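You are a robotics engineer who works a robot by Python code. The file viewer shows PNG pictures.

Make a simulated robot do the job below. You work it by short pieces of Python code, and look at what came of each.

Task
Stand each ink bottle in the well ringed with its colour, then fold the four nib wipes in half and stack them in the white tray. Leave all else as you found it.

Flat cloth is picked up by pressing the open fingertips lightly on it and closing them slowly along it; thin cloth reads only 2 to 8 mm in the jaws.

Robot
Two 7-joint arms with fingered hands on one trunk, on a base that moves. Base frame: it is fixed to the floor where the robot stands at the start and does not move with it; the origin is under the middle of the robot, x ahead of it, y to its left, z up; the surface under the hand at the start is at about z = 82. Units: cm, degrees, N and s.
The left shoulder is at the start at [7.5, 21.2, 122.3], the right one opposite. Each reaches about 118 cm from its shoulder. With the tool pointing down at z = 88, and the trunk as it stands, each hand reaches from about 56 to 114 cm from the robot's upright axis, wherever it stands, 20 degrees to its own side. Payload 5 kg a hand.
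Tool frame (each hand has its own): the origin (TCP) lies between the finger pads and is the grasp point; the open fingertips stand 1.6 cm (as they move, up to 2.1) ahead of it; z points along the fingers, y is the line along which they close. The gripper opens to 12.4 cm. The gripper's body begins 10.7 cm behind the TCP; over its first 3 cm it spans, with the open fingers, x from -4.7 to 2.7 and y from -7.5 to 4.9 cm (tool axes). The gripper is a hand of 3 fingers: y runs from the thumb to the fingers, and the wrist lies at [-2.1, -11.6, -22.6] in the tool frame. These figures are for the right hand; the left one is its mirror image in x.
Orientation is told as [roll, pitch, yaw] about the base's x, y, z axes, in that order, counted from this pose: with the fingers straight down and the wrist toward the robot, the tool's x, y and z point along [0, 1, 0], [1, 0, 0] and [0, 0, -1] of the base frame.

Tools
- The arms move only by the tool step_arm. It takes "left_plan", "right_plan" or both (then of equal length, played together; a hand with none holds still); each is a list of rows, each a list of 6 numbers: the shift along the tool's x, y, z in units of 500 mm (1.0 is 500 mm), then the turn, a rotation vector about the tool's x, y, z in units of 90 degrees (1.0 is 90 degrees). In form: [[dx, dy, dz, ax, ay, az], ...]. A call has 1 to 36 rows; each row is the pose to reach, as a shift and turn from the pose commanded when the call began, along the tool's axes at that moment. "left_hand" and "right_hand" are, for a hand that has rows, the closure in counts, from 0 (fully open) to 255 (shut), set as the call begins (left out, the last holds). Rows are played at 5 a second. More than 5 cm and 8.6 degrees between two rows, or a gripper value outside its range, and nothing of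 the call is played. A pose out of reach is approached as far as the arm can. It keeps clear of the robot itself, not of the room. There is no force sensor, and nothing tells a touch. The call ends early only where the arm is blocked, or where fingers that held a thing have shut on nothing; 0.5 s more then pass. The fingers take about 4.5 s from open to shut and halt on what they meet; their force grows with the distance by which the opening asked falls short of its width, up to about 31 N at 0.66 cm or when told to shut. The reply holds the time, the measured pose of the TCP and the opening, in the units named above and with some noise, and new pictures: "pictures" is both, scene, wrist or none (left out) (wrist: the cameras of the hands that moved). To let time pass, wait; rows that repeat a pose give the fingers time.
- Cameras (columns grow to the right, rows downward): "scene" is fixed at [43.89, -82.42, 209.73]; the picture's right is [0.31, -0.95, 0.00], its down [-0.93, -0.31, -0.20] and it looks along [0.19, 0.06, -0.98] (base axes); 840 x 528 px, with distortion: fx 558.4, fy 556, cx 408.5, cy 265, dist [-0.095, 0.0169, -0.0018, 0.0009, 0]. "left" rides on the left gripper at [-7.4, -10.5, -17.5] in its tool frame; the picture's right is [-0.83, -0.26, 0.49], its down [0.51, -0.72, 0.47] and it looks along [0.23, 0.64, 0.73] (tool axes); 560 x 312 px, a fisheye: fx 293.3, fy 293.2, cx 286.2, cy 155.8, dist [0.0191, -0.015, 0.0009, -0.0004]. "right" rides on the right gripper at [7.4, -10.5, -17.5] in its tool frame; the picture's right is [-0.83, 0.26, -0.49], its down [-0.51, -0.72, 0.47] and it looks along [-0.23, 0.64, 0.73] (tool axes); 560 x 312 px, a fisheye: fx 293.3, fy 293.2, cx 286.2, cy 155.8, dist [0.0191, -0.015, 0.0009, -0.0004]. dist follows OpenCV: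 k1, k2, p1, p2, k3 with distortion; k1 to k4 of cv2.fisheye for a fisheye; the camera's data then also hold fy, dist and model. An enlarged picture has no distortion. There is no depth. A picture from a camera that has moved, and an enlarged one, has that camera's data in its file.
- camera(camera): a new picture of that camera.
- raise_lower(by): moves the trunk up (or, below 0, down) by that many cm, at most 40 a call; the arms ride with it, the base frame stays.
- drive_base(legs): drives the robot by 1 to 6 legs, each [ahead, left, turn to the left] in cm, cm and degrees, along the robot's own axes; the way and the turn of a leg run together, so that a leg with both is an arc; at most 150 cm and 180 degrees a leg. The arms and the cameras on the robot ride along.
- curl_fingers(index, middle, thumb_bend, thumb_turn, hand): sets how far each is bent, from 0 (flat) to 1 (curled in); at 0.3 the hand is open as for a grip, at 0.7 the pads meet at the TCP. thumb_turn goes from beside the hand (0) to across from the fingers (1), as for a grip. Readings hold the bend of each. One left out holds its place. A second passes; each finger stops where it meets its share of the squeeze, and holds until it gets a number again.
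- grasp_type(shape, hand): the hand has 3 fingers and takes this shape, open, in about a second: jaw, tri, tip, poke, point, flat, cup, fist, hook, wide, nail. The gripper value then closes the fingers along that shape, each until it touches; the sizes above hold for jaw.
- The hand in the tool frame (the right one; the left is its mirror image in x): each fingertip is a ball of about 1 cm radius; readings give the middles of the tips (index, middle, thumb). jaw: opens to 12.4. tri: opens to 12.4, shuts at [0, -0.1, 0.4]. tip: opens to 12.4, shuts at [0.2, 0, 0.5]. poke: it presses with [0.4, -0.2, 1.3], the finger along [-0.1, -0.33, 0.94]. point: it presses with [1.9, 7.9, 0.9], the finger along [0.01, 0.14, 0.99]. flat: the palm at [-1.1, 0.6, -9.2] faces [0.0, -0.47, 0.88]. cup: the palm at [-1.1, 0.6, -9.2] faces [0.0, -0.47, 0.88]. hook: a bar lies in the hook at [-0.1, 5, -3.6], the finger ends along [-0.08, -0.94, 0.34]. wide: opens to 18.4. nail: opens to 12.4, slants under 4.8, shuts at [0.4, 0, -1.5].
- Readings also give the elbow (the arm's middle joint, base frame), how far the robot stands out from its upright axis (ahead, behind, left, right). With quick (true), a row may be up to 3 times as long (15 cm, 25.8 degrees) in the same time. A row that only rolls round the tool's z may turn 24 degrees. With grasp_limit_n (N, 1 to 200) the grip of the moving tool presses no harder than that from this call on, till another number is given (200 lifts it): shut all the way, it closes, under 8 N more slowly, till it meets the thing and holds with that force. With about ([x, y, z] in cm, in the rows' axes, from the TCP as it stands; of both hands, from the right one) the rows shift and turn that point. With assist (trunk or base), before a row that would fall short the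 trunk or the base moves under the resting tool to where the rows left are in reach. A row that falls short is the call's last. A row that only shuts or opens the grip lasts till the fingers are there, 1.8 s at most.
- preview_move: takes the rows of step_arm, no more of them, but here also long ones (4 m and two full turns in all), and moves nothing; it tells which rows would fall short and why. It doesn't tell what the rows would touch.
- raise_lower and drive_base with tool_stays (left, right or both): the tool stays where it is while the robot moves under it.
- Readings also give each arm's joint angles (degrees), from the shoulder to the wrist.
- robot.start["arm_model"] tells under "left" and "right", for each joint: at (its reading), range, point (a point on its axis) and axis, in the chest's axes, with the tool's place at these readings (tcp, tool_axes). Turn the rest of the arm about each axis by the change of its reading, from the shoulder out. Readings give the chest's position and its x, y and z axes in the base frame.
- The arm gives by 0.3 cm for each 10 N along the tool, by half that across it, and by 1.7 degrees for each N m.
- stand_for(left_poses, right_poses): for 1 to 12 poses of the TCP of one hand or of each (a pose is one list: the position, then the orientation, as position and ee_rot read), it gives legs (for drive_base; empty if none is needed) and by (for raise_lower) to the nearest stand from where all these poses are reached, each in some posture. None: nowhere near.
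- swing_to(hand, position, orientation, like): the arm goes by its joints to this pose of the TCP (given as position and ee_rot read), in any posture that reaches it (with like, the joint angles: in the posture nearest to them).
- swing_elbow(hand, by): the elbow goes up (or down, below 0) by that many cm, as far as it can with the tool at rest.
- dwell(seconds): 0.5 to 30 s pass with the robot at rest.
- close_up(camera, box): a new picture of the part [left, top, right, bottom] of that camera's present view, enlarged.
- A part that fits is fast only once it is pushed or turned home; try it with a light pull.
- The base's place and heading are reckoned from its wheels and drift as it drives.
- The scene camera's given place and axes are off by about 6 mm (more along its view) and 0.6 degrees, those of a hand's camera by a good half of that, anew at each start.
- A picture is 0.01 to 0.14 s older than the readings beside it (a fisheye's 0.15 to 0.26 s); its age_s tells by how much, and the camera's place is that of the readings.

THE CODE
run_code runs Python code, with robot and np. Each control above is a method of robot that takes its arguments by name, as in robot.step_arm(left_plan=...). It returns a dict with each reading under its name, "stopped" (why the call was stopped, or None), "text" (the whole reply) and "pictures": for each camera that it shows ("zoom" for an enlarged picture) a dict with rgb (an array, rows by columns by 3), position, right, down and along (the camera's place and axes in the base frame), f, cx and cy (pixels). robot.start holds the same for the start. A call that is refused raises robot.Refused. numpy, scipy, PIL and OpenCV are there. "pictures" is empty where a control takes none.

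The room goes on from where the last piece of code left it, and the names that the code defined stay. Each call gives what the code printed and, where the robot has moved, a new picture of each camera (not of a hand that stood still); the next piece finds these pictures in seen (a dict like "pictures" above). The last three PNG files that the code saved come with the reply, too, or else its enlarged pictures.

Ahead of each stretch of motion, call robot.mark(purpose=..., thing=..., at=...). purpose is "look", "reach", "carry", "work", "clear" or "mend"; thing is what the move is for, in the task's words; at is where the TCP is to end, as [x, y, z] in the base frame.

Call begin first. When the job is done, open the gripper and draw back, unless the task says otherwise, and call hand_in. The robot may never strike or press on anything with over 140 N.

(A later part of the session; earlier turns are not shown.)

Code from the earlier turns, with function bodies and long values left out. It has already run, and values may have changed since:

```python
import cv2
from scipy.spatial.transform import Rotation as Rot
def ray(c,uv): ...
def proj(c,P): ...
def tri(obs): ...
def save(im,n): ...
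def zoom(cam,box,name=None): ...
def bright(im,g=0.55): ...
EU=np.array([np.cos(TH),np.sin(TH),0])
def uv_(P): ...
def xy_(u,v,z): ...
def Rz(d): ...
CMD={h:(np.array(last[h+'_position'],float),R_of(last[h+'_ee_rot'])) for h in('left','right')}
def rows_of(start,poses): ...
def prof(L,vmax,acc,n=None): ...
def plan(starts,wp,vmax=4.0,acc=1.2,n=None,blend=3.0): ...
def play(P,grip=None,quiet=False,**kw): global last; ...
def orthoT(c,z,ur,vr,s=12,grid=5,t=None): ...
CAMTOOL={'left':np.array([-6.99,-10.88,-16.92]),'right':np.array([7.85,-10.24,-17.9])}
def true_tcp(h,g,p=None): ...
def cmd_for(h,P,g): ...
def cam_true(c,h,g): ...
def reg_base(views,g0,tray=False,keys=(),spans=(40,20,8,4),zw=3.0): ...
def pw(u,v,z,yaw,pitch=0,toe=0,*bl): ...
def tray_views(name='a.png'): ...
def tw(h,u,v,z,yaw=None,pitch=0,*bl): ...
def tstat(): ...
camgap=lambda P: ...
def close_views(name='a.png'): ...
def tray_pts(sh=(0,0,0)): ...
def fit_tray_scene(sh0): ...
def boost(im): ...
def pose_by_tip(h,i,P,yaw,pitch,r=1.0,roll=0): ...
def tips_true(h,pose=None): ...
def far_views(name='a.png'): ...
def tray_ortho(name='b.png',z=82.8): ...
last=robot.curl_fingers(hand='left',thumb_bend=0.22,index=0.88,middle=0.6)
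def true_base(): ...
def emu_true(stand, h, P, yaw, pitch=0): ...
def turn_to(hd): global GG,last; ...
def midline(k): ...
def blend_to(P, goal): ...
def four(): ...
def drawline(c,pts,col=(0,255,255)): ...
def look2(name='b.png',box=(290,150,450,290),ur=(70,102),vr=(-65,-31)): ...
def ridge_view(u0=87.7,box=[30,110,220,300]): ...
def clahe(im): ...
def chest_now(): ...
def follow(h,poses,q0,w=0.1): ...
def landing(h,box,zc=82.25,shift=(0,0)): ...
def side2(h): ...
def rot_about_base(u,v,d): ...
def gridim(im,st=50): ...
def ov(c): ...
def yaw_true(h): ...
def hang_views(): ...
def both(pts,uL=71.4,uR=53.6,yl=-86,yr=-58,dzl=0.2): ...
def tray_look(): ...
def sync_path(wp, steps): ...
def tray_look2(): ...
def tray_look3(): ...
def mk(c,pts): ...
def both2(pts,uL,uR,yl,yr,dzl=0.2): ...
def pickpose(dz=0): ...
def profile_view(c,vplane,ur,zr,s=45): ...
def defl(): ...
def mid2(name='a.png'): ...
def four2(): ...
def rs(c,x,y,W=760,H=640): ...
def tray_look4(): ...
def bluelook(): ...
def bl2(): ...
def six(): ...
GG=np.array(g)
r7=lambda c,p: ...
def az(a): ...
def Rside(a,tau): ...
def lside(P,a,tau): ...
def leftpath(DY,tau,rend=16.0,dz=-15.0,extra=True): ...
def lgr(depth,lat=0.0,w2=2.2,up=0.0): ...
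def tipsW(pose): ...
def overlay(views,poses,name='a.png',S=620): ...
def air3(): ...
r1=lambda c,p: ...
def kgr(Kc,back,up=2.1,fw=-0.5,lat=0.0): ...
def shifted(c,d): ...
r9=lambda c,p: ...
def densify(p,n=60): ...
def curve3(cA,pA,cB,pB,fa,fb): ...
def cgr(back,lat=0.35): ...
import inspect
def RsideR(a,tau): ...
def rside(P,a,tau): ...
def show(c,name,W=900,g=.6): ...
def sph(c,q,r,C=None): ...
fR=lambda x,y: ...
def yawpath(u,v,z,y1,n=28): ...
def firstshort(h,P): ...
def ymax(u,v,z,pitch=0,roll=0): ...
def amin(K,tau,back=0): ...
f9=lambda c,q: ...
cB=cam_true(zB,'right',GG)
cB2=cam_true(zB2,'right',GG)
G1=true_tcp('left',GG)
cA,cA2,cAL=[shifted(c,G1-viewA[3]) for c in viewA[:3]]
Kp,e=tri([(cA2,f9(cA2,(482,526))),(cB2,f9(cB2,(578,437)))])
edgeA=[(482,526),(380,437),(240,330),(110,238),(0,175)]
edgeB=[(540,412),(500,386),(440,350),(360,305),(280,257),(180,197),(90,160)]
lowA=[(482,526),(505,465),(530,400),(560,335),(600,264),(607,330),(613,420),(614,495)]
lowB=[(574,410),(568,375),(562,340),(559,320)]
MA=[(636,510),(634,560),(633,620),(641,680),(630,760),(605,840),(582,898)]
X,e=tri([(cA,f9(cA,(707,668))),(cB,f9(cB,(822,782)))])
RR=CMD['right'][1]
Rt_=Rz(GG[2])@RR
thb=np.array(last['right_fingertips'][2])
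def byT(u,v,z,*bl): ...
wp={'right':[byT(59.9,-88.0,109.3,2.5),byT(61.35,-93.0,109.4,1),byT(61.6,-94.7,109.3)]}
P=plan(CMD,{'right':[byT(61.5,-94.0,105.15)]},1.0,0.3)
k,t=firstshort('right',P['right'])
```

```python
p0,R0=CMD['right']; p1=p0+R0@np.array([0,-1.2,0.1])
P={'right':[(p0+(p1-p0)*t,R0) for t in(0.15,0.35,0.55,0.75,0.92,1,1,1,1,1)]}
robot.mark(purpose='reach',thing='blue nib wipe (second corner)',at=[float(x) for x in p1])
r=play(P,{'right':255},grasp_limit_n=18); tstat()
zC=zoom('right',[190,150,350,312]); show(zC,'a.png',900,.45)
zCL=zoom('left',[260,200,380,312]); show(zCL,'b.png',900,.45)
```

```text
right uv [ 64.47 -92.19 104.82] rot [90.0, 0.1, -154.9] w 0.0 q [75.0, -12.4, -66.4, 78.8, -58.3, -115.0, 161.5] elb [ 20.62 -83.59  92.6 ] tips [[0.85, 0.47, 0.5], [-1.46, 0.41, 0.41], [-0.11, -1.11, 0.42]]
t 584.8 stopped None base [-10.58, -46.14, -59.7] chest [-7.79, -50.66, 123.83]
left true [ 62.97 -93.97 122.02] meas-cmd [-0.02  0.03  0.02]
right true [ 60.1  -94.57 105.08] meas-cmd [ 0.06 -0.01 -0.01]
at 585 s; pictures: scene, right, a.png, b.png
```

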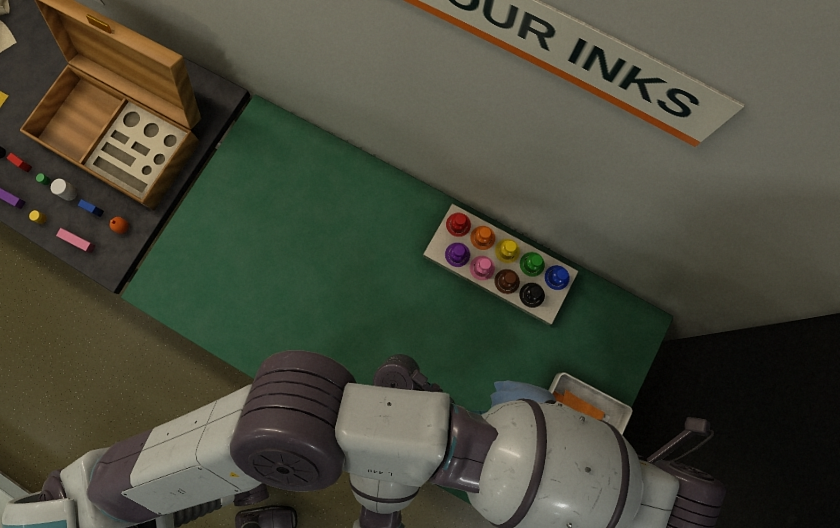

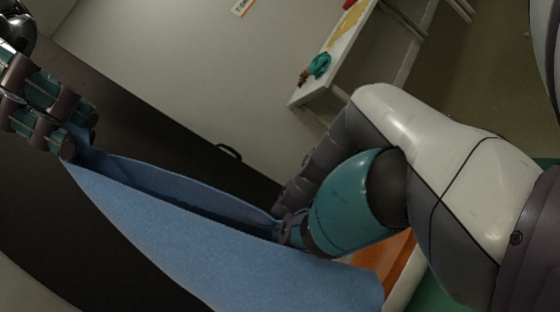

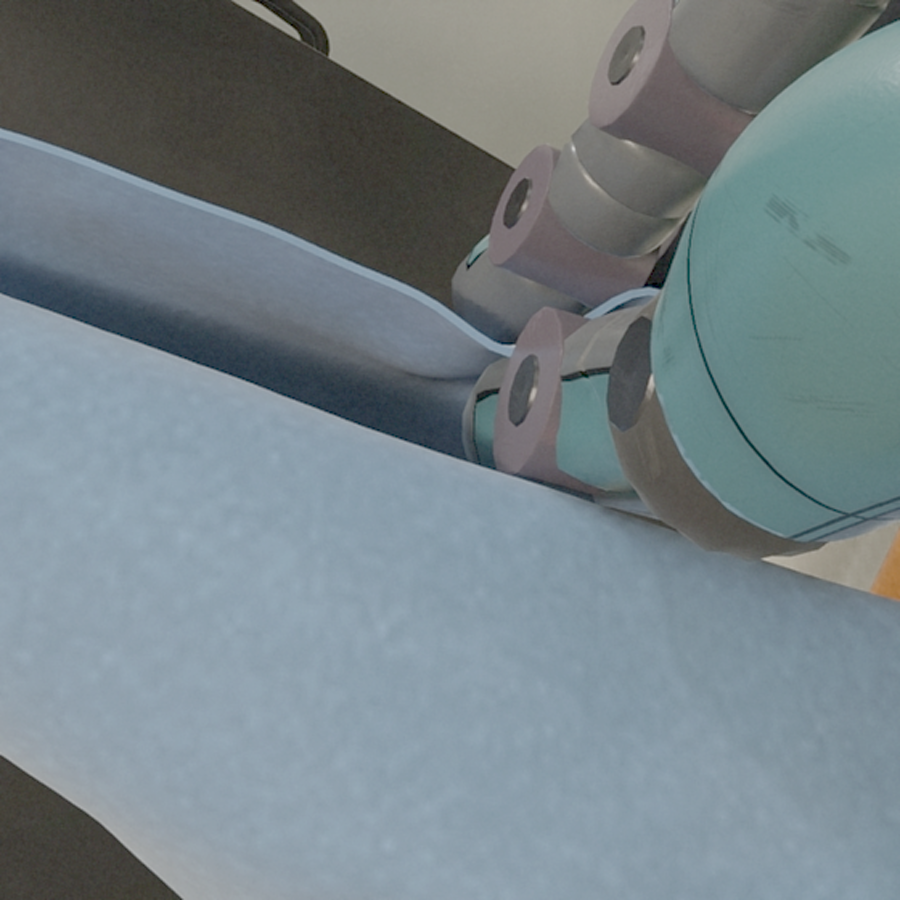

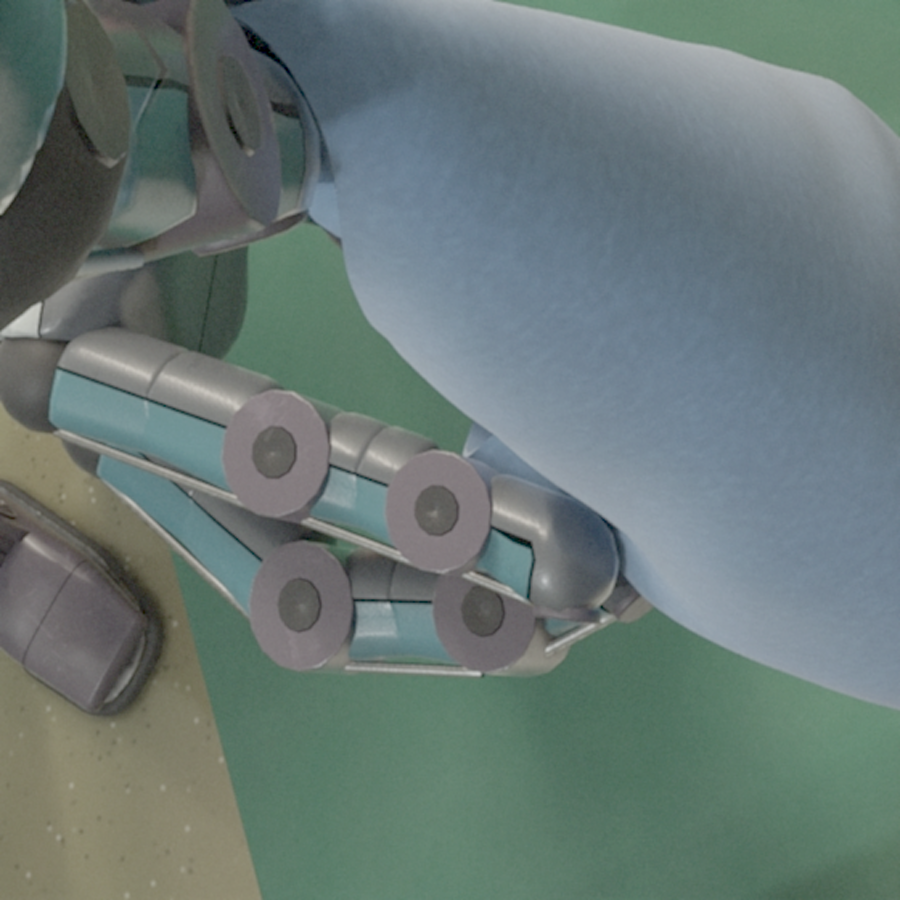

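```python
def Rhand(y,lean=0,pitch=0):
    # true-frame attitude: closing axis at azimuth y, lean about tool y (tips toward +x), then pitch about the u axis (positive: tips toward +v)
    Y=az(y); Z=np.array([0,0,-1.]); R=np.c_[np.cross(Y,Z),Y,Z]@Rot.from_rotvec([0,lean,0],degrees=True).as_matrix()
    return Rz(-GG[2])@Rot.from_rotvec(EU*pitch,degrees=True).as_matrix()@R
print(np.abs(Rhand(90)-CMD['left'][1]).max(),np.abs(Rhand(214,90)-CMD['right'][1]).max(),uv_(Rz(GG[2])@Rhand(-90,0,20)[:,2]))
L0=uv_(true_tcp('left',GG,CMD['left'][0])); R0_=uv_(true_tcp('right',GG,CMD['right'][0])); d0=R0_-L0; print(L0,R0_,np.linalg.norm(d0))
def unwind(L1,d1=18.6,n=34,yl=-96,ll=18,yr=276,lr=15):
    f=prof(1,1,1/5.,n); P={'left':[],'right':[]}
    el0=np.degrees(np.arcsin(d0[2]/np.linalg.norm(d0))); az0=np.degrees(np.arctan2(d0[1],d0[0]))%360
    for t in f:
        L=L0+(np.array(L1)-L0)*t; s=t**1.25
        el=el0*(1-s); a_=az0+(180-az0)*s-25*np.sin(np.pi*s)*0; d=np.linalg.norm(d0)+(d1-np.linalg.norm(d0))*t**3
        R=L+d*np.array([np.cos(np.radians(el))*np.cos(np.radians(a_)),np.cos(np.radians(el))*np.sin(np.radians(a_)),np.sin(np.radians(el))])
        P['left'].append((cmd_for('left',xy_(*L),GG),Rhand(90+(yl-90)*t,ll*t**3)))
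        P['right'].append((cmd_for('right',xy_(*R),GG),Rhand(214+(yr-214)*min(1,t*1.0),90+(lr-90)*s)))
    return P
P=unwind((70.0,-94,116))
print('camgap',camgap(P))
t=robot.preview_move(**{h+'_plan':rows_of(CMD[h],P[h]) for h in P})['text']; print(t[:700])
ch=(np.array(last['chest position']),np.array(last['chest axes']).T)
for h in P:
    o=follow(h,P[h],np.array(last[h+'_joint angles'])); print(h,o[-1][0].round(0),max(x[1] for x in o),'elbow',uv_(o[-1][2][3]).round(0),'wrist',uv_(o[-1][2][5]).round(0))
```

```text
1.1102230246251565e-16 4.440892098500626e-16 [ 0.    0.34 -0.94]
[ 63. -94. 122.] [ 60.04 -94.57 105.09] 17.177134074305638
camgap 5.590932573452342
left hand would fall short: row 31, 32, 33, 34 (row 31: joint 3, 6, 7 at its end (1 is at the shoulder); short by 0.2 cm and 161.0 degrees; another posture of the arm reaches the last pose; with assist the robot looks for a place from which the rows are in reach)
right hand would fall short: row 28, 29, 30, 31, 32, 33, 34 (row 28: joint 2, 6 at its end (1 is at the shoulder); short by 0.9 cm and 4.0 degrees; another posture of the arm reaches the last pose; with assist the robot looks for a place from which the rows are in reach)
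left fingertips at the last pose, as now bent (base frame): [[54.1, -104.6, 114.9], [56.3, -104.4, 115.9], [55.2, -103.4, 115.3]]
right fingertips at the last pose,
left [ 155.   50. -125.   96.   99.  -45.   -8.] 2.521073323853243e-05 elbow [ 63. -36. 141.] wrist [ 70. -80. 138.]
right [  76.  -23.  -21.  104.  -38. -115.   41.] 8.542648577117639 elbow [ 25. -79.  96.] wrist [ 45. -85. 135.]
at 586 s; pictures: scene
```

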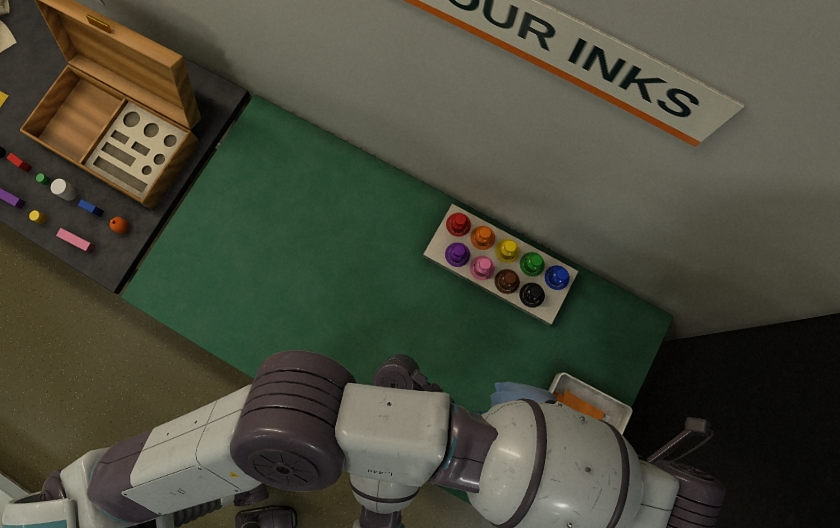

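```python
def rows_of(start,poses):
    p0,R0=start; out=[]; prev=np.zeros(3)
    for p,R in poses:
        v=Rot.from_matrix(R0.T@R).as_rotvec(degrees=True); a=np.linalg.norm(v)
        if a>1e-6:
            w=v*(a-360)/a
            if np.linalg.norm(w-prev)<np.linalg.norm(v-prev): v=w
        prev=v; out.append([*(R0.T@(p-p0)/50),*(v/90)])
    return out
def unwind(L1,d1=18.6,n=35,yl=-96,ll=18,yr=276,lr=15,bump=0,pe=1.25,pl=1.25):
    f=prof(1,1,1/4.,n); P={'left':[],'right':[]}
    el0=np.degrees(np.arcsin(d0[2]/np.linalg.norm(d0))); az0=np.degrees(np.arctan2(d0[1],d0[0]))%360
    for t in f:
        L=L0+(np.array(L1)-L0)*t; s=t**pe
        el=el0*(1-s); a_=az0+(180-az0)*s+bump*0.6*np.sin(np.pi*t); d=np.linalg.norm(d0)+(d1-np.linalg.norm(d0))*t**3
        R=L+d*np.array([np.cos(np.radians(el))*np.cos(np.radians(a_)),np.cos(np.radians(el))*np.sin(np.radians(a_)),np.sin(np.radians(el))])
        P['left'].append((cmd_for('left',xy_(*L),GG),Rhand(90+(yl-90)*t,ll*t**3)))
        P['right'].append((cmd_for('right',xy_(*R),GG),Rhand(214+(yr-214)*t+bump*np.sin(np.pi*t),90+(lr-90)*t**pl)))
    return P
for L1 in [(70,-94,116),(70,-94,111)]:
  for bump in(0,30,55):
    for pl in(1.0,1.6):
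        P=unwind(L1,bump=bump,pl=pl)
        t=robot.preview_move(**{h+'_plan':rows_of(CMD[h],P[h]) for h in P})['text']
        print(L1,bump,pl,round(camgap(P),1),' | '.join(l[:130] for l in t.split('\n') if 'fingertips' not in l))
```

```text
(70, -94, 116) 0 1.0 5.0 right hand would fall short: row 28, 29, 30, 31, 32, 33, 34, 35 (row 28: joint 2, 6 at its end (1 is at the shoulder); short by 0.
(70, -94, 116) 0 1.6 6.3 every row is in reach
(70, -94, 116) 30 1.0 6.1 every row is in reach
(70, -94, 116) 30 1.6 7.4 every row is in reach
(70, -94, 116) 55 1.0 7.4 every row is in reach
(70, -94, 116) 55 1.6 8.0 every row is in reach
(70, -94, 111) 0 1.0 5.0 right hand would fall short: row 30, 31, 32, 33, 34, 35 (row 30: joint 2, 6 at its end (1 is at the shoulder); short by 0.4 cm and
(70, -94, 111) 0 1.6 6.3 every row is in reach
(70, -94, 111) 30 1.0 6.1 every row is in reach
(70, -94, 111) 30 1.6 7.4 every row is in reach
(70, -94, 111) 55 1.0 7.4 every row is in reach
(70, -94, 111) 55 1.6 8.0 every row is in reach
at 586 s; pictures: scene
```

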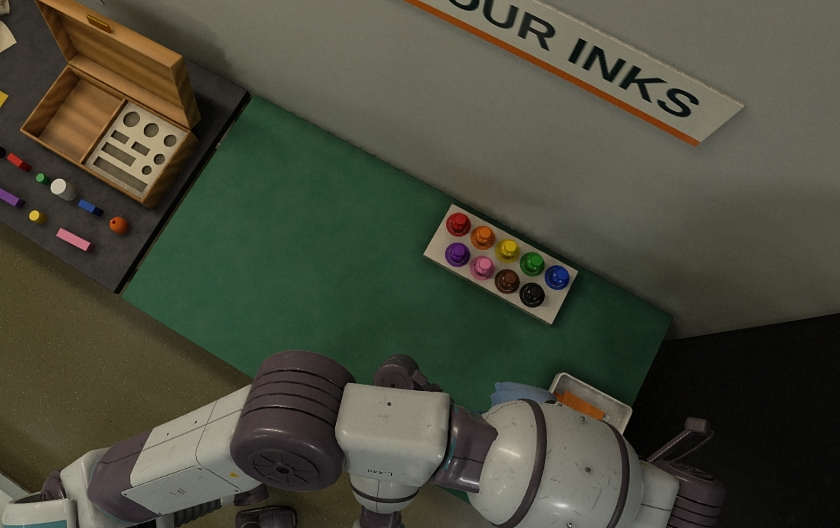

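```python
P=unwind((70,-93,116),d1=18.4,bump=30,pl=1.3)
t=robot.preview_move(**{h+'_plan':rows_of(CMD[h],P[h]) for h in P})['text']; print(t[:60],camgap(P))
for h in P:
    a=np.array(rows_of(CMD[h],P[h])); dd=np.diff(np.vstack([np.zeros(6),a]),axis=0); print(h,np.linalg.norm(dd[:,:3],axis=1).max()*50,np.linalg.norm(dd[:,3:],axis=1).max()*90)
if 'fall short' not in t:
    for h in P: P[h].append(P[h][-1])
    robot.mark(purpose='carry',thing='blue nib wipe',at=[float(x) for x in P['right'][-1][0]])
    r=play(P); tstat()
```

```text
every row is in reach
left fingertips at the last pose, as n 6.683746113905545
left 0.2991486651684342 6.427840384764866
right 1.0463654646768235 5.157487472151166
left uv [ 73.91 -90.62 115.58] rot [18.0, 0.0, -105.2] w 0.0 q [144.0, 54.8, -108.2, 97.2, 91.3, -53.2, -6.9] elb [ 65.38 -34.66 135.5 ] tips [[-0.87, 0.51, 0.53], [1.46, -0.01, 0.4], [0.24, -0.87, 0.41]]
right uv [ 55.98 -90.99 115.73] rot [15.1, 0.2, -93.0] w 0.0 q [120.2, 13.8, -75.5, 104.2, 55.3, -110.6, 117.1] elb [  12.66 -107.17  125.88] tips [[0.6, 0.58, 0.61], [-1.46, 0.41, 0.41], [-0.27, -1.04, 0.48]]
t 593.3 stopped None base [-10.58, -46.14, -59.7] chest [-7.83, -50.63, 124.04]
left true [ 69.94 -93.05 115.93] meas-cmd [-0.07 -0.04 -0.07]
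right true [ 51.65 -93.05 115.99] meas-cmd [ 0.04 -0.06 -0.01]
at 593 s; pictures: scene, right, left
```

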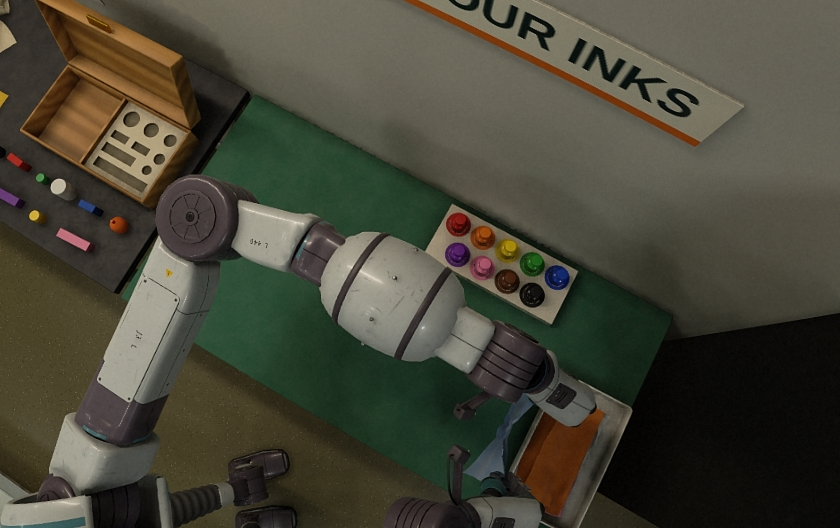

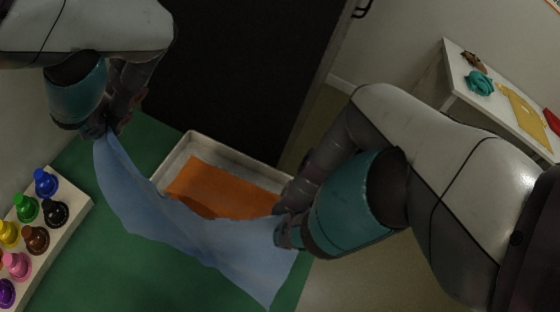

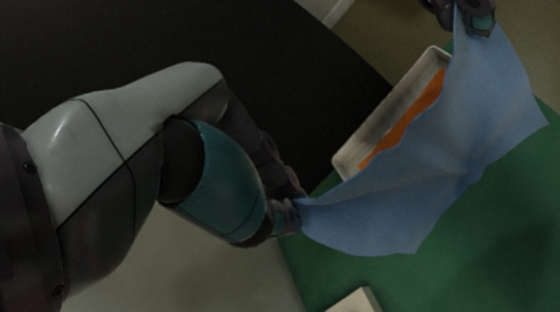

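```python
zR=zoom('right',[70,100,320,312]); zL=zoom('left',[285,0,560,270]); cR=cam_true(zR,'right',GG); cL=cam_true(zL,'left',GG)
show(zR,'a.png',900,.5); show(zL,'b.png',900,.5); zS=zoom('scene',[440,370,560,510]); show(zS,'c.png',900,.6)
```

```text
at 594 s; pictures: a.png, b.png, c.png
```

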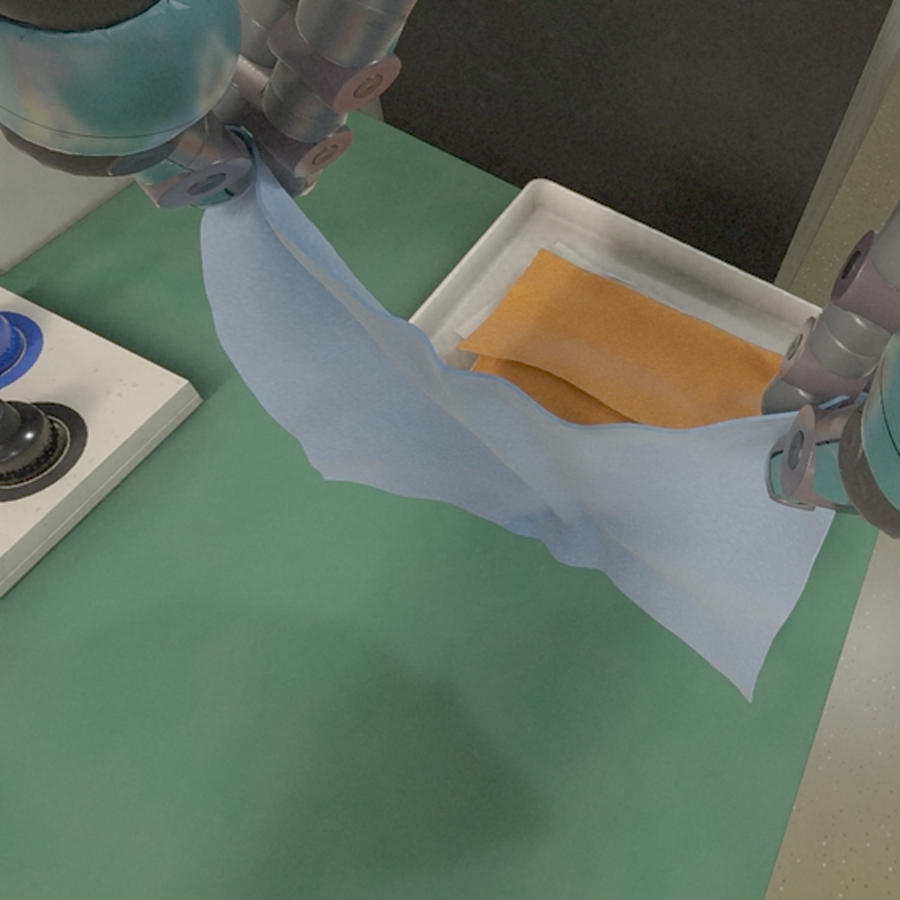

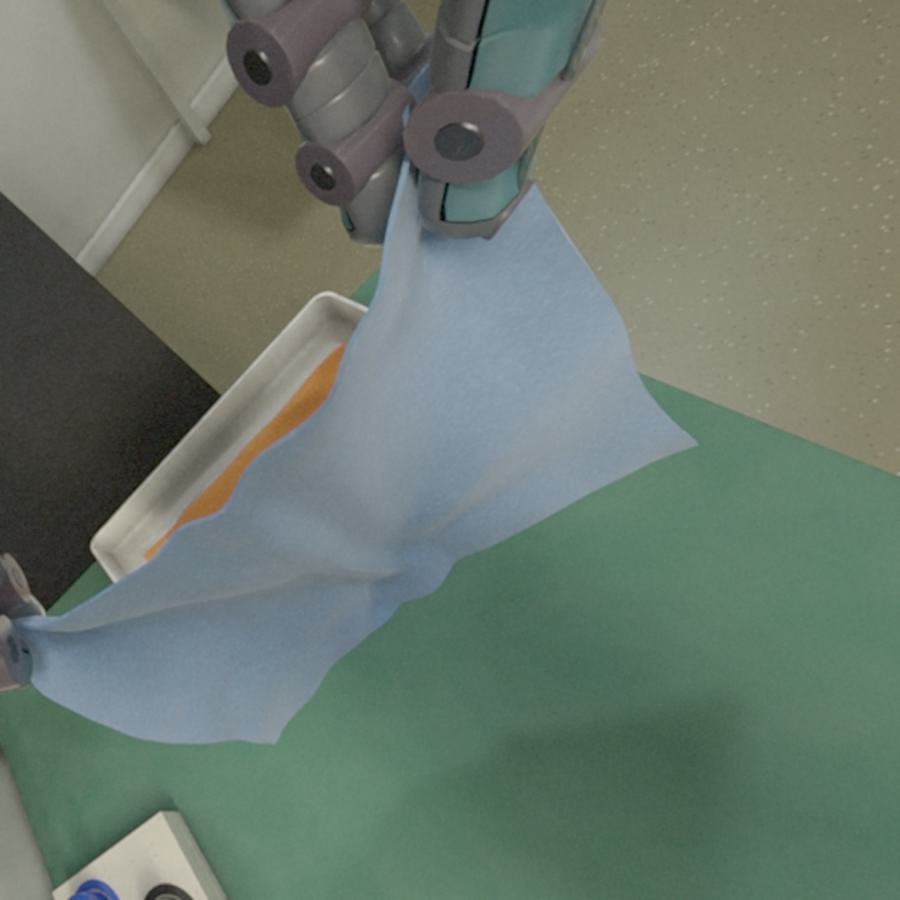

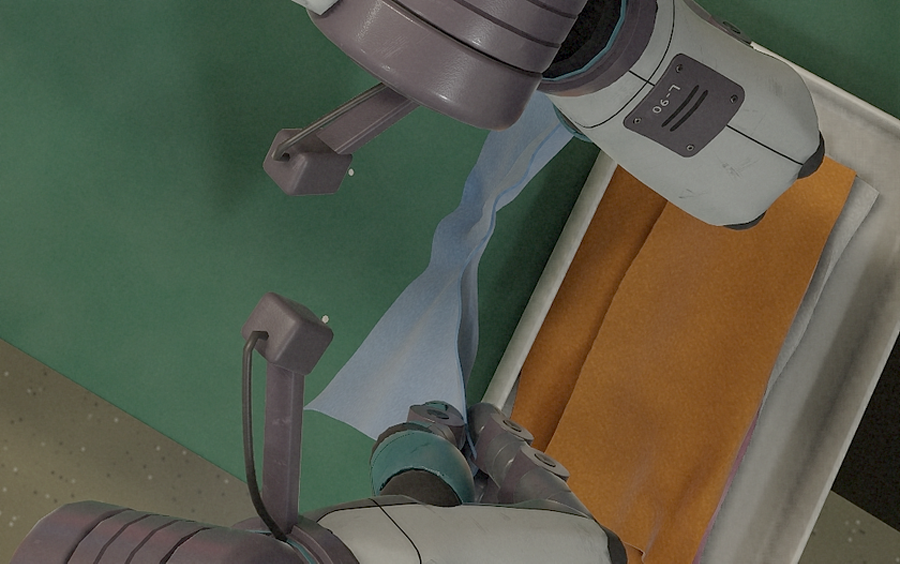

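```python
def sc_true(c):
    return c
Mx,e=tri([(cR,f9(cR,(325,478))),(cL,f9(cL,(276,742)))]); print('M',uv_(Mx),e)
Dx,e=tri([(cR,f9(cR,(752,703))),(cL,f9(cL,(698,444)))]); print('D',uv_(Dx),e, np.linalg.norm(Mx-Dx))
topR=[(262,165),(300,208),(350,270),(390,315),(412,322),(440,365),(490,375),(530,395),(575,422),(650,424),(720,420),(795,410)]
topL=[(60,615),(100,595),(150,560),(180,527),(220,512),(250,462),(300,425),(335,385),(350,340),(378,290),(385,240),(400,175)]
T=curve3(cR,np.array(topR,float),cL,topL,f9,f9); print(T)
print(np.linalg.norm(np.diff(T[:,:3],axis=0),axis=1).sum())
print(uv_(cR['position']),uv_(cL['position']))
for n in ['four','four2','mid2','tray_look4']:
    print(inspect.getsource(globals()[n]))
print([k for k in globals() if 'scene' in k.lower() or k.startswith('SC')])
```

```text
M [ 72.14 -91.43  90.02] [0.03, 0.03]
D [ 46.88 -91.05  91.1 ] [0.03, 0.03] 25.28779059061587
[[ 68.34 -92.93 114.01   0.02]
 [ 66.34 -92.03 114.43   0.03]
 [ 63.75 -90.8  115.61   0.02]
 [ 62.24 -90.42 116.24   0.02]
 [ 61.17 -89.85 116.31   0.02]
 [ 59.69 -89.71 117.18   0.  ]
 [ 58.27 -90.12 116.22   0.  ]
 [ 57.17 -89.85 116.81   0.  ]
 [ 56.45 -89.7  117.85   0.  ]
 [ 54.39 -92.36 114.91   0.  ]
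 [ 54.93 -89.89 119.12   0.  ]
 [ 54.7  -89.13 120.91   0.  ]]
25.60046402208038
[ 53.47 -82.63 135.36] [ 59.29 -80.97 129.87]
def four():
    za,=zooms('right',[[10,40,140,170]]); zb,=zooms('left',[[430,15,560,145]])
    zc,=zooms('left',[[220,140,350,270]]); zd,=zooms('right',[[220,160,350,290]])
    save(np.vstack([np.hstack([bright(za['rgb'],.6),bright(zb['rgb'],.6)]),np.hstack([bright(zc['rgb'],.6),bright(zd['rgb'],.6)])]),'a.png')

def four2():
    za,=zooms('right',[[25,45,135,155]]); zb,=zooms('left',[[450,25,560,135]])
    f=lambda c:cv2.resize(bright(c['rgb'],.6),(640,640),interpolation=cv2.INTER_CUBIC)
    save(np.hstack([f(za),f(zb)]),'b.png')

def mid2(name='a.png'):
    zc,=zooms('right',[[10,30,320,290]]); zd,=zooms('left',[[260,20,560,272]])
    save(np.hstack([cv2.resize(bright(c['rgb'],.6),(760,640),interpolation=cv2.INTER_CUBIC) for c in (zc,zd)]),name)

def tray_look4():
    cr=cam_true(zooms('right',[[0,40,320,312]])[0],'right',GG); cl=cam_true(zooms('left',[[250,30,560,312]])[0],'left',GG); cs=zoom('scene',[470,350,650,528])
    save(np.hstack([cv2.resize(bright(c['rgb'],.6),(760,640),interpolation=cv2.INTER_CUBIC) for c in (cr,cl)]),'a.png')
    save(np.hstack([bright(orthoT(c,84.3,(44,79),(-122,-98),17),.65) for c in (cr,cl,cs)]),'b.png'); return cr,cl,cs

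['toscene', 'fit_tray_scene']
at 594 s; pictures: none, as the robot has not moved
```

```python
fS=lambda c,q:rs(c,q[0],q[1],900,564)
for ob in ([(cR,f9(cR,(752,703)))],[(cL,f9(cL,(698,444)))]):
    X,e=tri(ob+[(zS,fS(zS,(302,410)))]); print('D',uv_(X),e)
def onv(c,q,v):
    d=uv_(ray(c,q)[0]); o=uv_(c['position']); return o+d*(v-o[1])/d[1]
def onz(c,q,z):
    d=uv_(ray(c,q)[0]); o=uv_(c['position']); return o+d*(z-o[2])/d[2]
topS=[(562,122),(530,160),(497,195),(492,228),(463,268),(458,330),(462,380),(467,420)]
for q in topS: print('S',onz(zS,fS(zS,q),116).round(2))
for v in(-92.5,-93):
    T=np.array([onv(cR,f9(cR,q),v) for q in topR]); print(T.round(1).tolist())
    T=np.array([onv(cL,f9(cL,q),v) for q in topL]); print(T.round(1).tolist())
for z in (92,93,94): print(z,onz(cR,f9(cR,(325,478)),z).round(1),onz(cL,f9(cL,(276,742)),z).round(1),onz(cR,f9(cR,(752,703)),z).round(1),onz(cL,f9(cL,(698,444)),z).round(1))
```

```text
D [ 47.53 -90.71  94.41] [0.36, 0.36]
D [ 47.34 -91.11  92.15] [0.32, 0.32]
S [ 65.48 -91.69 116.  ]
S [ 63.42 -91.21 116.  ]
S [ 61.45 -90.64 116.  ]
S [ 60.15 -91.07 116.  ]
S [ 58.12 -90.75 116.  ]
S [ 55.81 -91.71 116.  ]
S [ 54.13 -92.77 116.  ]
S [ 52.83 -93.68 116.  ]
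[[68.6, -92.5, 116.3], [67.8, -92.5, 114.9], [66.6, -92.5, 112.7], [65.5, -92.5, 110.9], [64.6, -92.5, 111.2], [63.8, -92.5, 109.0], [61.8, -92.5, 110.2], [60.3, -92.5, 110.2], [58.6, -92.5, 109.9], [56.1, -92.5, 112.5], [54.1, -92.5, 115.0], [52.5, -92.5, 117.4]]
[[68.0, -92.5, 114.6], [66.6, -92.5, 113.7], [64.5, -92.5, 113.1], [62.9, -92.5, 113.3], [61.7, -92.5, 112.2], [59.8, -92.5, 113.1], [58.0, -92.5, 112.7], [56.5, -92.5, 112.9], [55.5, -92.5, 114.0], [54.3, -92.5, 114.7], [53.7, -92.5, 116.0], [52.8, -92.5, 117.2]]
[[69.4, -93.0, 115.3], [68.5, -93.0, 113.9], [67.3, -93.0, 111.5], [66.1, -93.0, 109.7], [65.2, -93.0, 110.0], [64.4, -93.0, 107.6], [62.2, -93.0, 108.9], [60.6, -93.0, 109.0], [58.8, -93.0, 108.6], [56.2, -93.0, 111.4], [54.2, -93.0, 113.9], [52.4, -93.0, 116.5]]
[[68.4, -93.0, 113.9], [66.9, -93.0, 113.0], [64.7, -93.0, 112.4], [63.1, -93.0, 112.5], [61.8, -93.0, 111.5], [59.8, -93.0, 112.4], [58.0, -93.0, 111.9], [56.4, -93.0, 112.2], [55.4, -93.0, 113.3], [54.1, -93.0, 114.1], [53.4, -93.0, 115.4], [52.5, -93.0, 116.7]]
92 [ 71.3 -91.   92. ] [ 71.5 -90.9  92. ] [ 47.  -90.9  92. ] [ 47.2 -90.8  92. ]
93 [ 70.9 -90.8  93. ] [ 71.2 -90.7  93. ] [ 47.2 -90.7  93. ] [ 47.5 -90.6  93. ]
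94 [ 70.5 -90.6  94. ] [ 70.9 -90.4  94. ] [ 47.3 -90.5  94. ] [ 47.8 -90.3  94. ]
at 594 s; pictures: none, as the robot has not moved
```

```python
PS=np.array([60.8,-93,116,18.4,0.,-96,18,276,15])  # centre u,v,z, separation, pitch, left yaw, left lean, right yaw, right lean
PW=np.array([1,1,1,1,.45,.45,.45,.45,.45])
def pose2(s):
    return {'left':(cmd_for('left',xy_(s[0]+s[3]/2,s[1],s[2]),GG),Rhand(s[5],s[6],s[4])),'right':(cmd_for('right',xy_(s[0]-s[3]/2,s[1],s[2]),GG),Rhand(s[7],s[8],s[4]))}
def plan2(wps,vmax=1.6,acc=0.4,blend=2.5,start=None):
    S0=PS if start is None else start; X=[np.array(S0,float)]
    for w in wps: X.append(np.r_[w,X[-1][len(w):]])
    X=np.array(X)*PW; pts=[X[0]]
    for i in range(1,len(X)-1):
        a=X[i]-X[i-1];b=X[i+1]-X[i];la=np.linalg.norm(a);lb=np.linalg.norm(b)
        A=X[i]-a/la*min(blend,la*(1 if i==1 else .5));Bq=X[i]+b/lb*min(blend,lb*(1 if i==len(X)-2 else .5))
        for t in np.linspace(0,1,15): pts.append((1-t)**2*A+2*t*(1-t)*X[i]+t*t*Bq)
    pts.append(X[-1]); pts=np.array(pts); s=np.r_[0,np.cumsum(np.linalg.norm(np.diff(pts,axis=0),axis=1))]
    f=prof(s[-1],vmax,acc); Ss=[np.array([np.interp(q,s,pts[:,i]) for i in range(9)])/PW for q in f*s[-1]]
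    Q=[pose2(x) for x in Ss]
    return {h:[q[h] for q in Q] for h in('left','right')},Ss[-1]
def prev(P):
    t=robot.preview_move(**{h+'_plan':rows_of(CMD[h],P[h]) for h in P})['text']
    return ' | '.join(l[:200] for l in t.split('\n') if 'fingertips' not in l)
print({h:np.abs(pose2(PS)[h][0]-CMD[h][0]).max() for h in CMD})
full=[(62,-101.5,108.6,19.3,0),(62,-104.6,107.9,19.3,3),(62,-115.3,97.2,19.3,10),(62,-109,94,19.3,-20),(62,-104.8,88.2,19.3,-38)]
P,S=plan2(full,2.6,0.8); print(len(P['left']),camgap(P),prev(P))
ch=(np.array(last['chest position']),np.array(last['chest axes']).T)
for h in P:
    o=follow(h,P[h],np.array(last[h+'_joint angles'])); print(h,o[-1][0].round(0),max(x[1] for x in o),'elbow',uv_(o[-1][2][3]).round(0),'wrist',uv_(o[-1][2][5]).round(0),'cam',uv_(true_tcp(h,GG,P[h][-1][0])+Rz(GG[2])@P[h][-1][1]@CAMTOOL[h]).round(1))
```

```text
{'left': np.float64(0.0), 'right': np.float64(7.105427357601002e-15)}
25 7.894950797764291 every row is in reach
left [ 82.  50. -69.  88.  15.  -8.  36.] 0.0002800689049327918 elbow [ 64. -36. 105.] wrist [ 72. -79.  98.] cam [ 61.  -86.7  91.8]
right [ 105.   13. -106.   97.    6. -105.  121.] 4.748008429874442e-06 elbow [  13. -106.  112.] wrist [ 47. -82.  98.] cam [ 54.2 -84.6  97. ]
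at 594 s; pictures: scene
```

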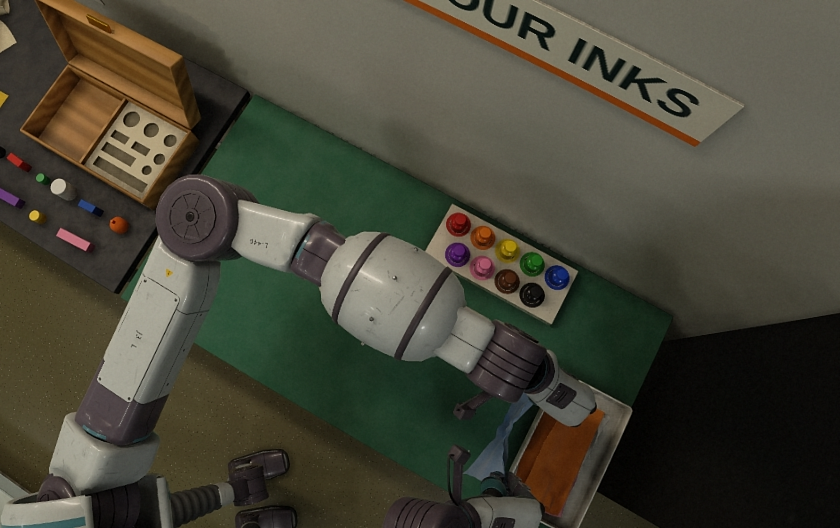

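```python
def go2(wps,purpose,vmax=1.6,acc=0.4,hold=2,grip=None,thing='blue nib wipe',blend=2.5,**kw):
    global PS
    P,S=plan2(wps,vmax,acc,blend); t=prev(P)
    if 'fall short' in t or camgap(P)<4.6: print('NOT MOVED',t,camgap(P)); return
    for h in P: P[h]=P[h]+[P[h][-1]]*hold
    robot.mark(purpose=purpose,thing=thing,at=[float(x) for x in P['right'][-1][0]])
    r=play(P,grip,**kw); PS=S; tstat(); return r
r=go2([(62,-101.0,108.9,19.3,0),(62,-104.6,108.0,19.3,2),(62,-106.6,105.9,19.3,4)],'carry',1.7,0.35)
def look2():
    global cR,cL,cS
    zR=zoom('right',[70,100,320,312]); zL=zoom('left',[285,0,560,270]); cR=cam_true(zR,'right',GG); cL=cam_true(zL,'left',GG); cS=zoom('scene',[470,350,650,528])
    show(zR,'a.png',900,.55); show(zL,'b.png',900,.55)
    save(np.hstack([bright(orthoT(c,85,(44,79),(-122,-96),17),.65) for c in (cR,cL,cS)]),'c.png')
look2()
```

```text
left uv [  76.09 -104.08  105.56] rot [17.8, 4.0, -105.1] w 0.0 q [133.1, 37.4, -108.7, 76.8, 91.8, -48.7, -10.2] elb [ 64.77 -50.26 132.28] tips [[-0.87, 0.51, 0.53], [1.46, -0.01, 0.4], [0.24, -0.87, 0.41]]
right uv [  57.19 -104.51  105.66] rot [15.4, 3.8, -93.1] w 0.0 q [120.0, 22.8, -87.1, 95.8, 56.3, -90.1, 111.0] elb [   6.22 -110.7   124.71] tips [[0.6, 0.58, 0.61], [-1.46, 0.41, 0.41], [-0.27, -1.04, 0.48]]
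t 597.5 stopped None base [-10.58, -46.14, -59.7] chest [-7.77, -50.63, 123.86]
left true [  71.61 -106.59  105.91] meas-cmd [-0.03  0.02  0.01]
right true [  52.36 -106.61  105.92] meas-cmd [ 0.01 -0.01  0.02]
at 598 s; pictures: scene, right, left, a.png, b.png, c.png
```

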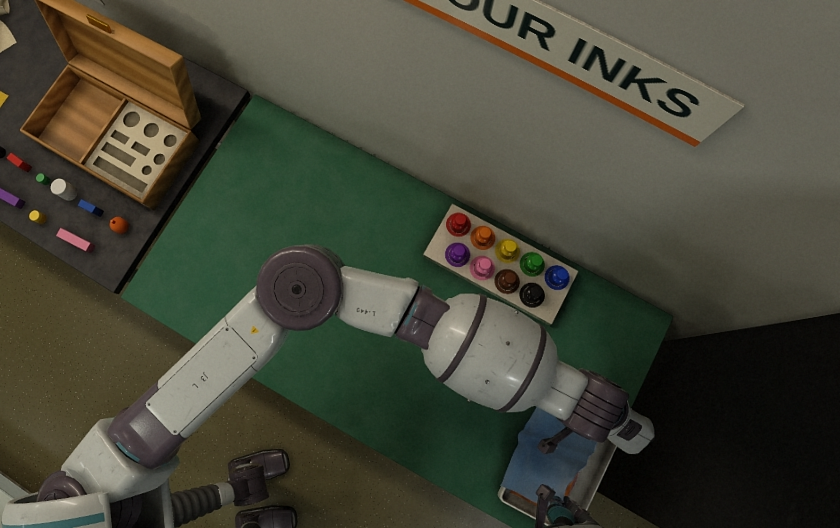

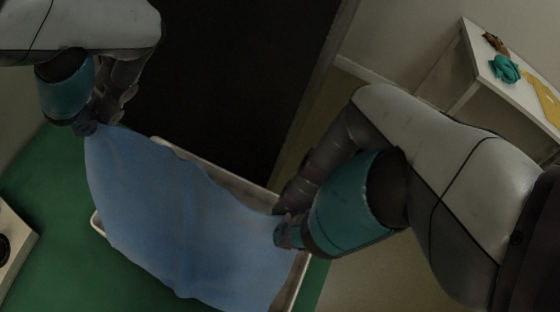

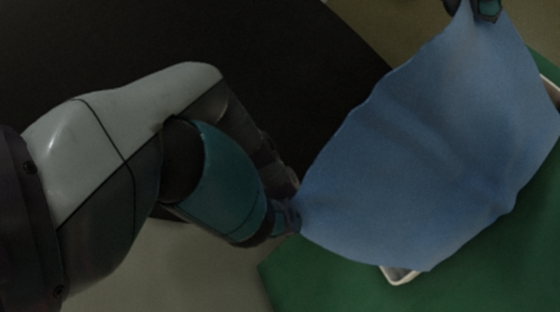

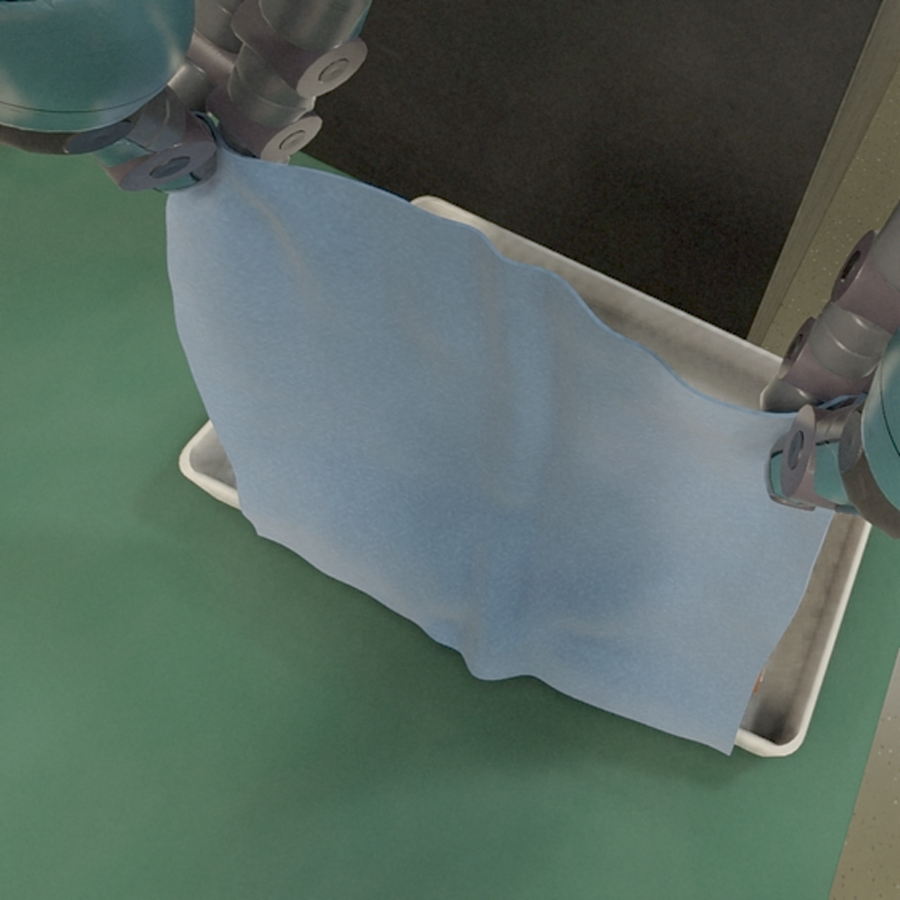

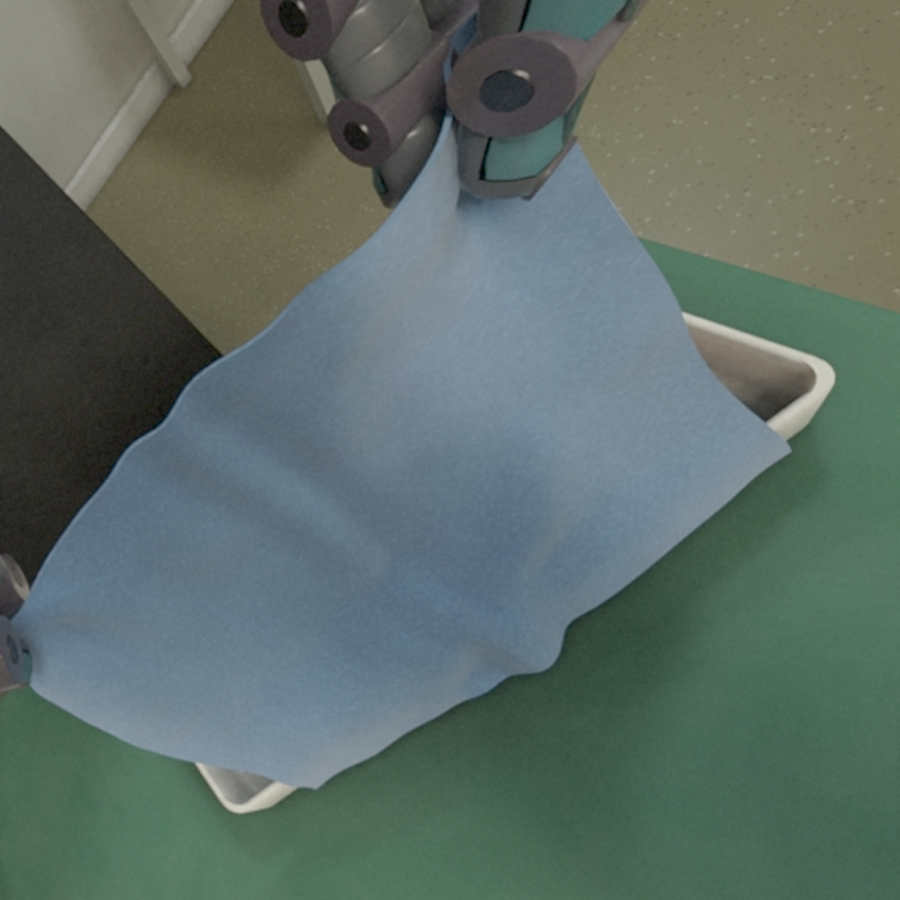

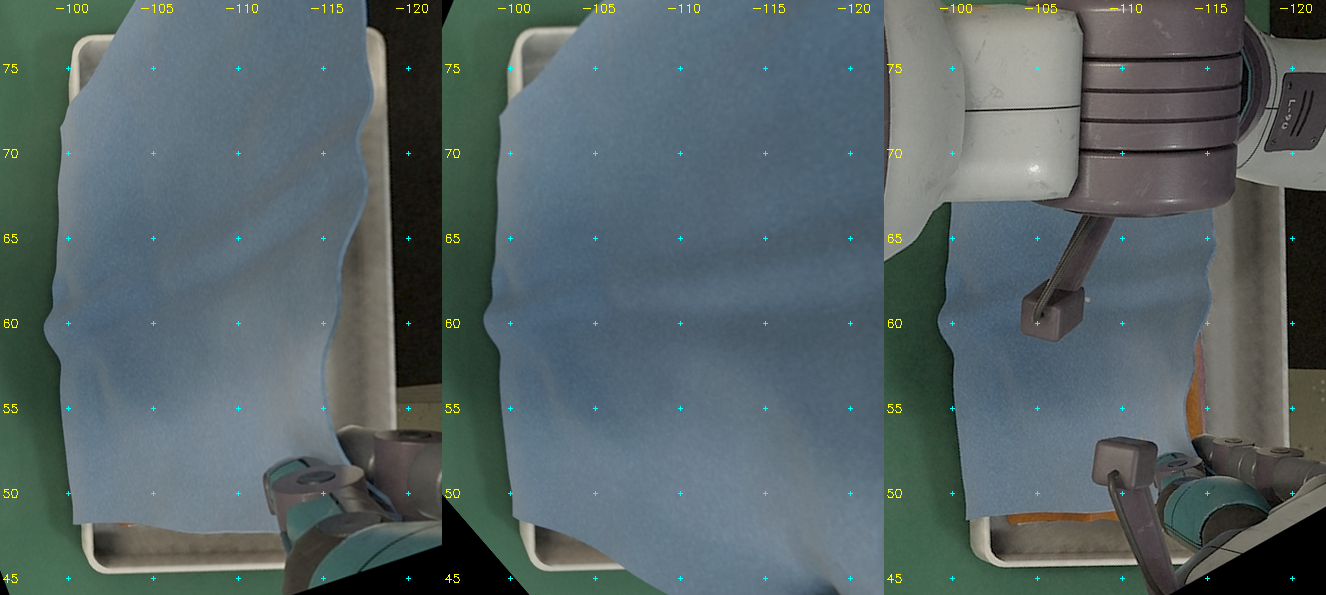

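```python
def onu(c,q,u):
    d=uv_(ray(c,q)[0]); o=uv_(c['position']); return o+d*(u-o[0])/d[0]
sideL=[(580,145),(615,205),(650,255),(680,305),(698,350),(722,385),(755,417),(790,450)]
sideR=[(832,513),(815,565),(800,605),(780,637),(762,670),(745,710),(731,754)]
T=curve3(cR,np.array(sideR,float),cL,sideL,f9,f9); print(T)
for u in(48.3,48.8):
    T=np.array([onu(cL,f9(cL,q),u) for q in sideL]); print(T.round(1).tolist(),np.linalg.norm(np.diff(T,axis=0),axis=1).sum())
X,e=tri([(cR,f9(cR,(258,535))),(cL,f9(cL,(317,788)))]); print('M',uv_(X),e)
```

```text
[[  50.61 -105.79  102.93    0.03]
 [  50.03 -105.5    99.76    0.  ]
 [  49.53 -104.91   96.82    0.  ]
 [  49.29 -104.09   94.03    0.  ]
 [  48.96 -103.56   90.68    0.01]
 [  48.66 -102.78   87.97    0.01]
 [  48.3  -101.71   85.48    0.02]
 [  47.71 -100.54   82.21    0.01]]
[[48.3, -108.1, 98.9], [48.3, -107.1, 96.4], [48.3, -105.9, 94.3], [48.3, -104.8, 91.8], [48.3, -104.0, 89.0], [48.3, -103.0, 87.0], [48.3, -101.7, 85.5], [48.3, -100.3, 83.9]] 17.09272729203758
[[48.8, -107.6, 99.8], [48.8, -106.6, 97.4], [48.8, -105.5, 95.3], [48.8, -104.4, 92.9], [48.8, -103.7, 90.3], [48.8, -102.7, 88.4], [48.8, -101.4, 86.9], [48.8, -100.1, 85.4]] 16.41375791723675
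M [ 73.66 -99.82  79.93] [0.08, 0.08]
at 598 s; pictures: none, as the robot has not moved
```

```python
r=go2([(62.4,-113.0,105.0,19.3,10)],'work',1.0,0.3); look2()
```

```text
left uv [  76.77 -110.46  104.65] rot [17.2, 10.0, -105.2] w 0.0 q [130.0, 25.4, -107.2, 58.8, 97.4, -55.3, -18.6] elb [ 61.39 -59.92 131.02] tips [[-0.87, 0.51, 0.53], [1.5, 0.05, 0.33], [0.24, -0.87, 0.41]]
right uv [  57.88 -110.89  104.73] rot [16.1, 9.7, -92.9] w 0.0 q [118.5, 24.5, -85.1, 86.7, 61.1, -84.3, 102.2] elb [   4.89 -111.28  123.49] tips [[0.6, 0.58, 0.61], [-1.46, 0.41, 0.41], [-0.27, -1.04, 0.48]]
t 600.5 stopped None base [-10.57, -46.14, -59.7] chest [-7.76, -50.67, 123.77]
left true [  72.06 -112.99  105.  ] meas-cmd [0.01 0.01 0.  ]
right true [  52.82 -113.01  104.99] meas-cmd [ 0.06 -0.02 -0.01]
at 601 s; pictures: scene, right, left, a.png, b.png, c.png
```

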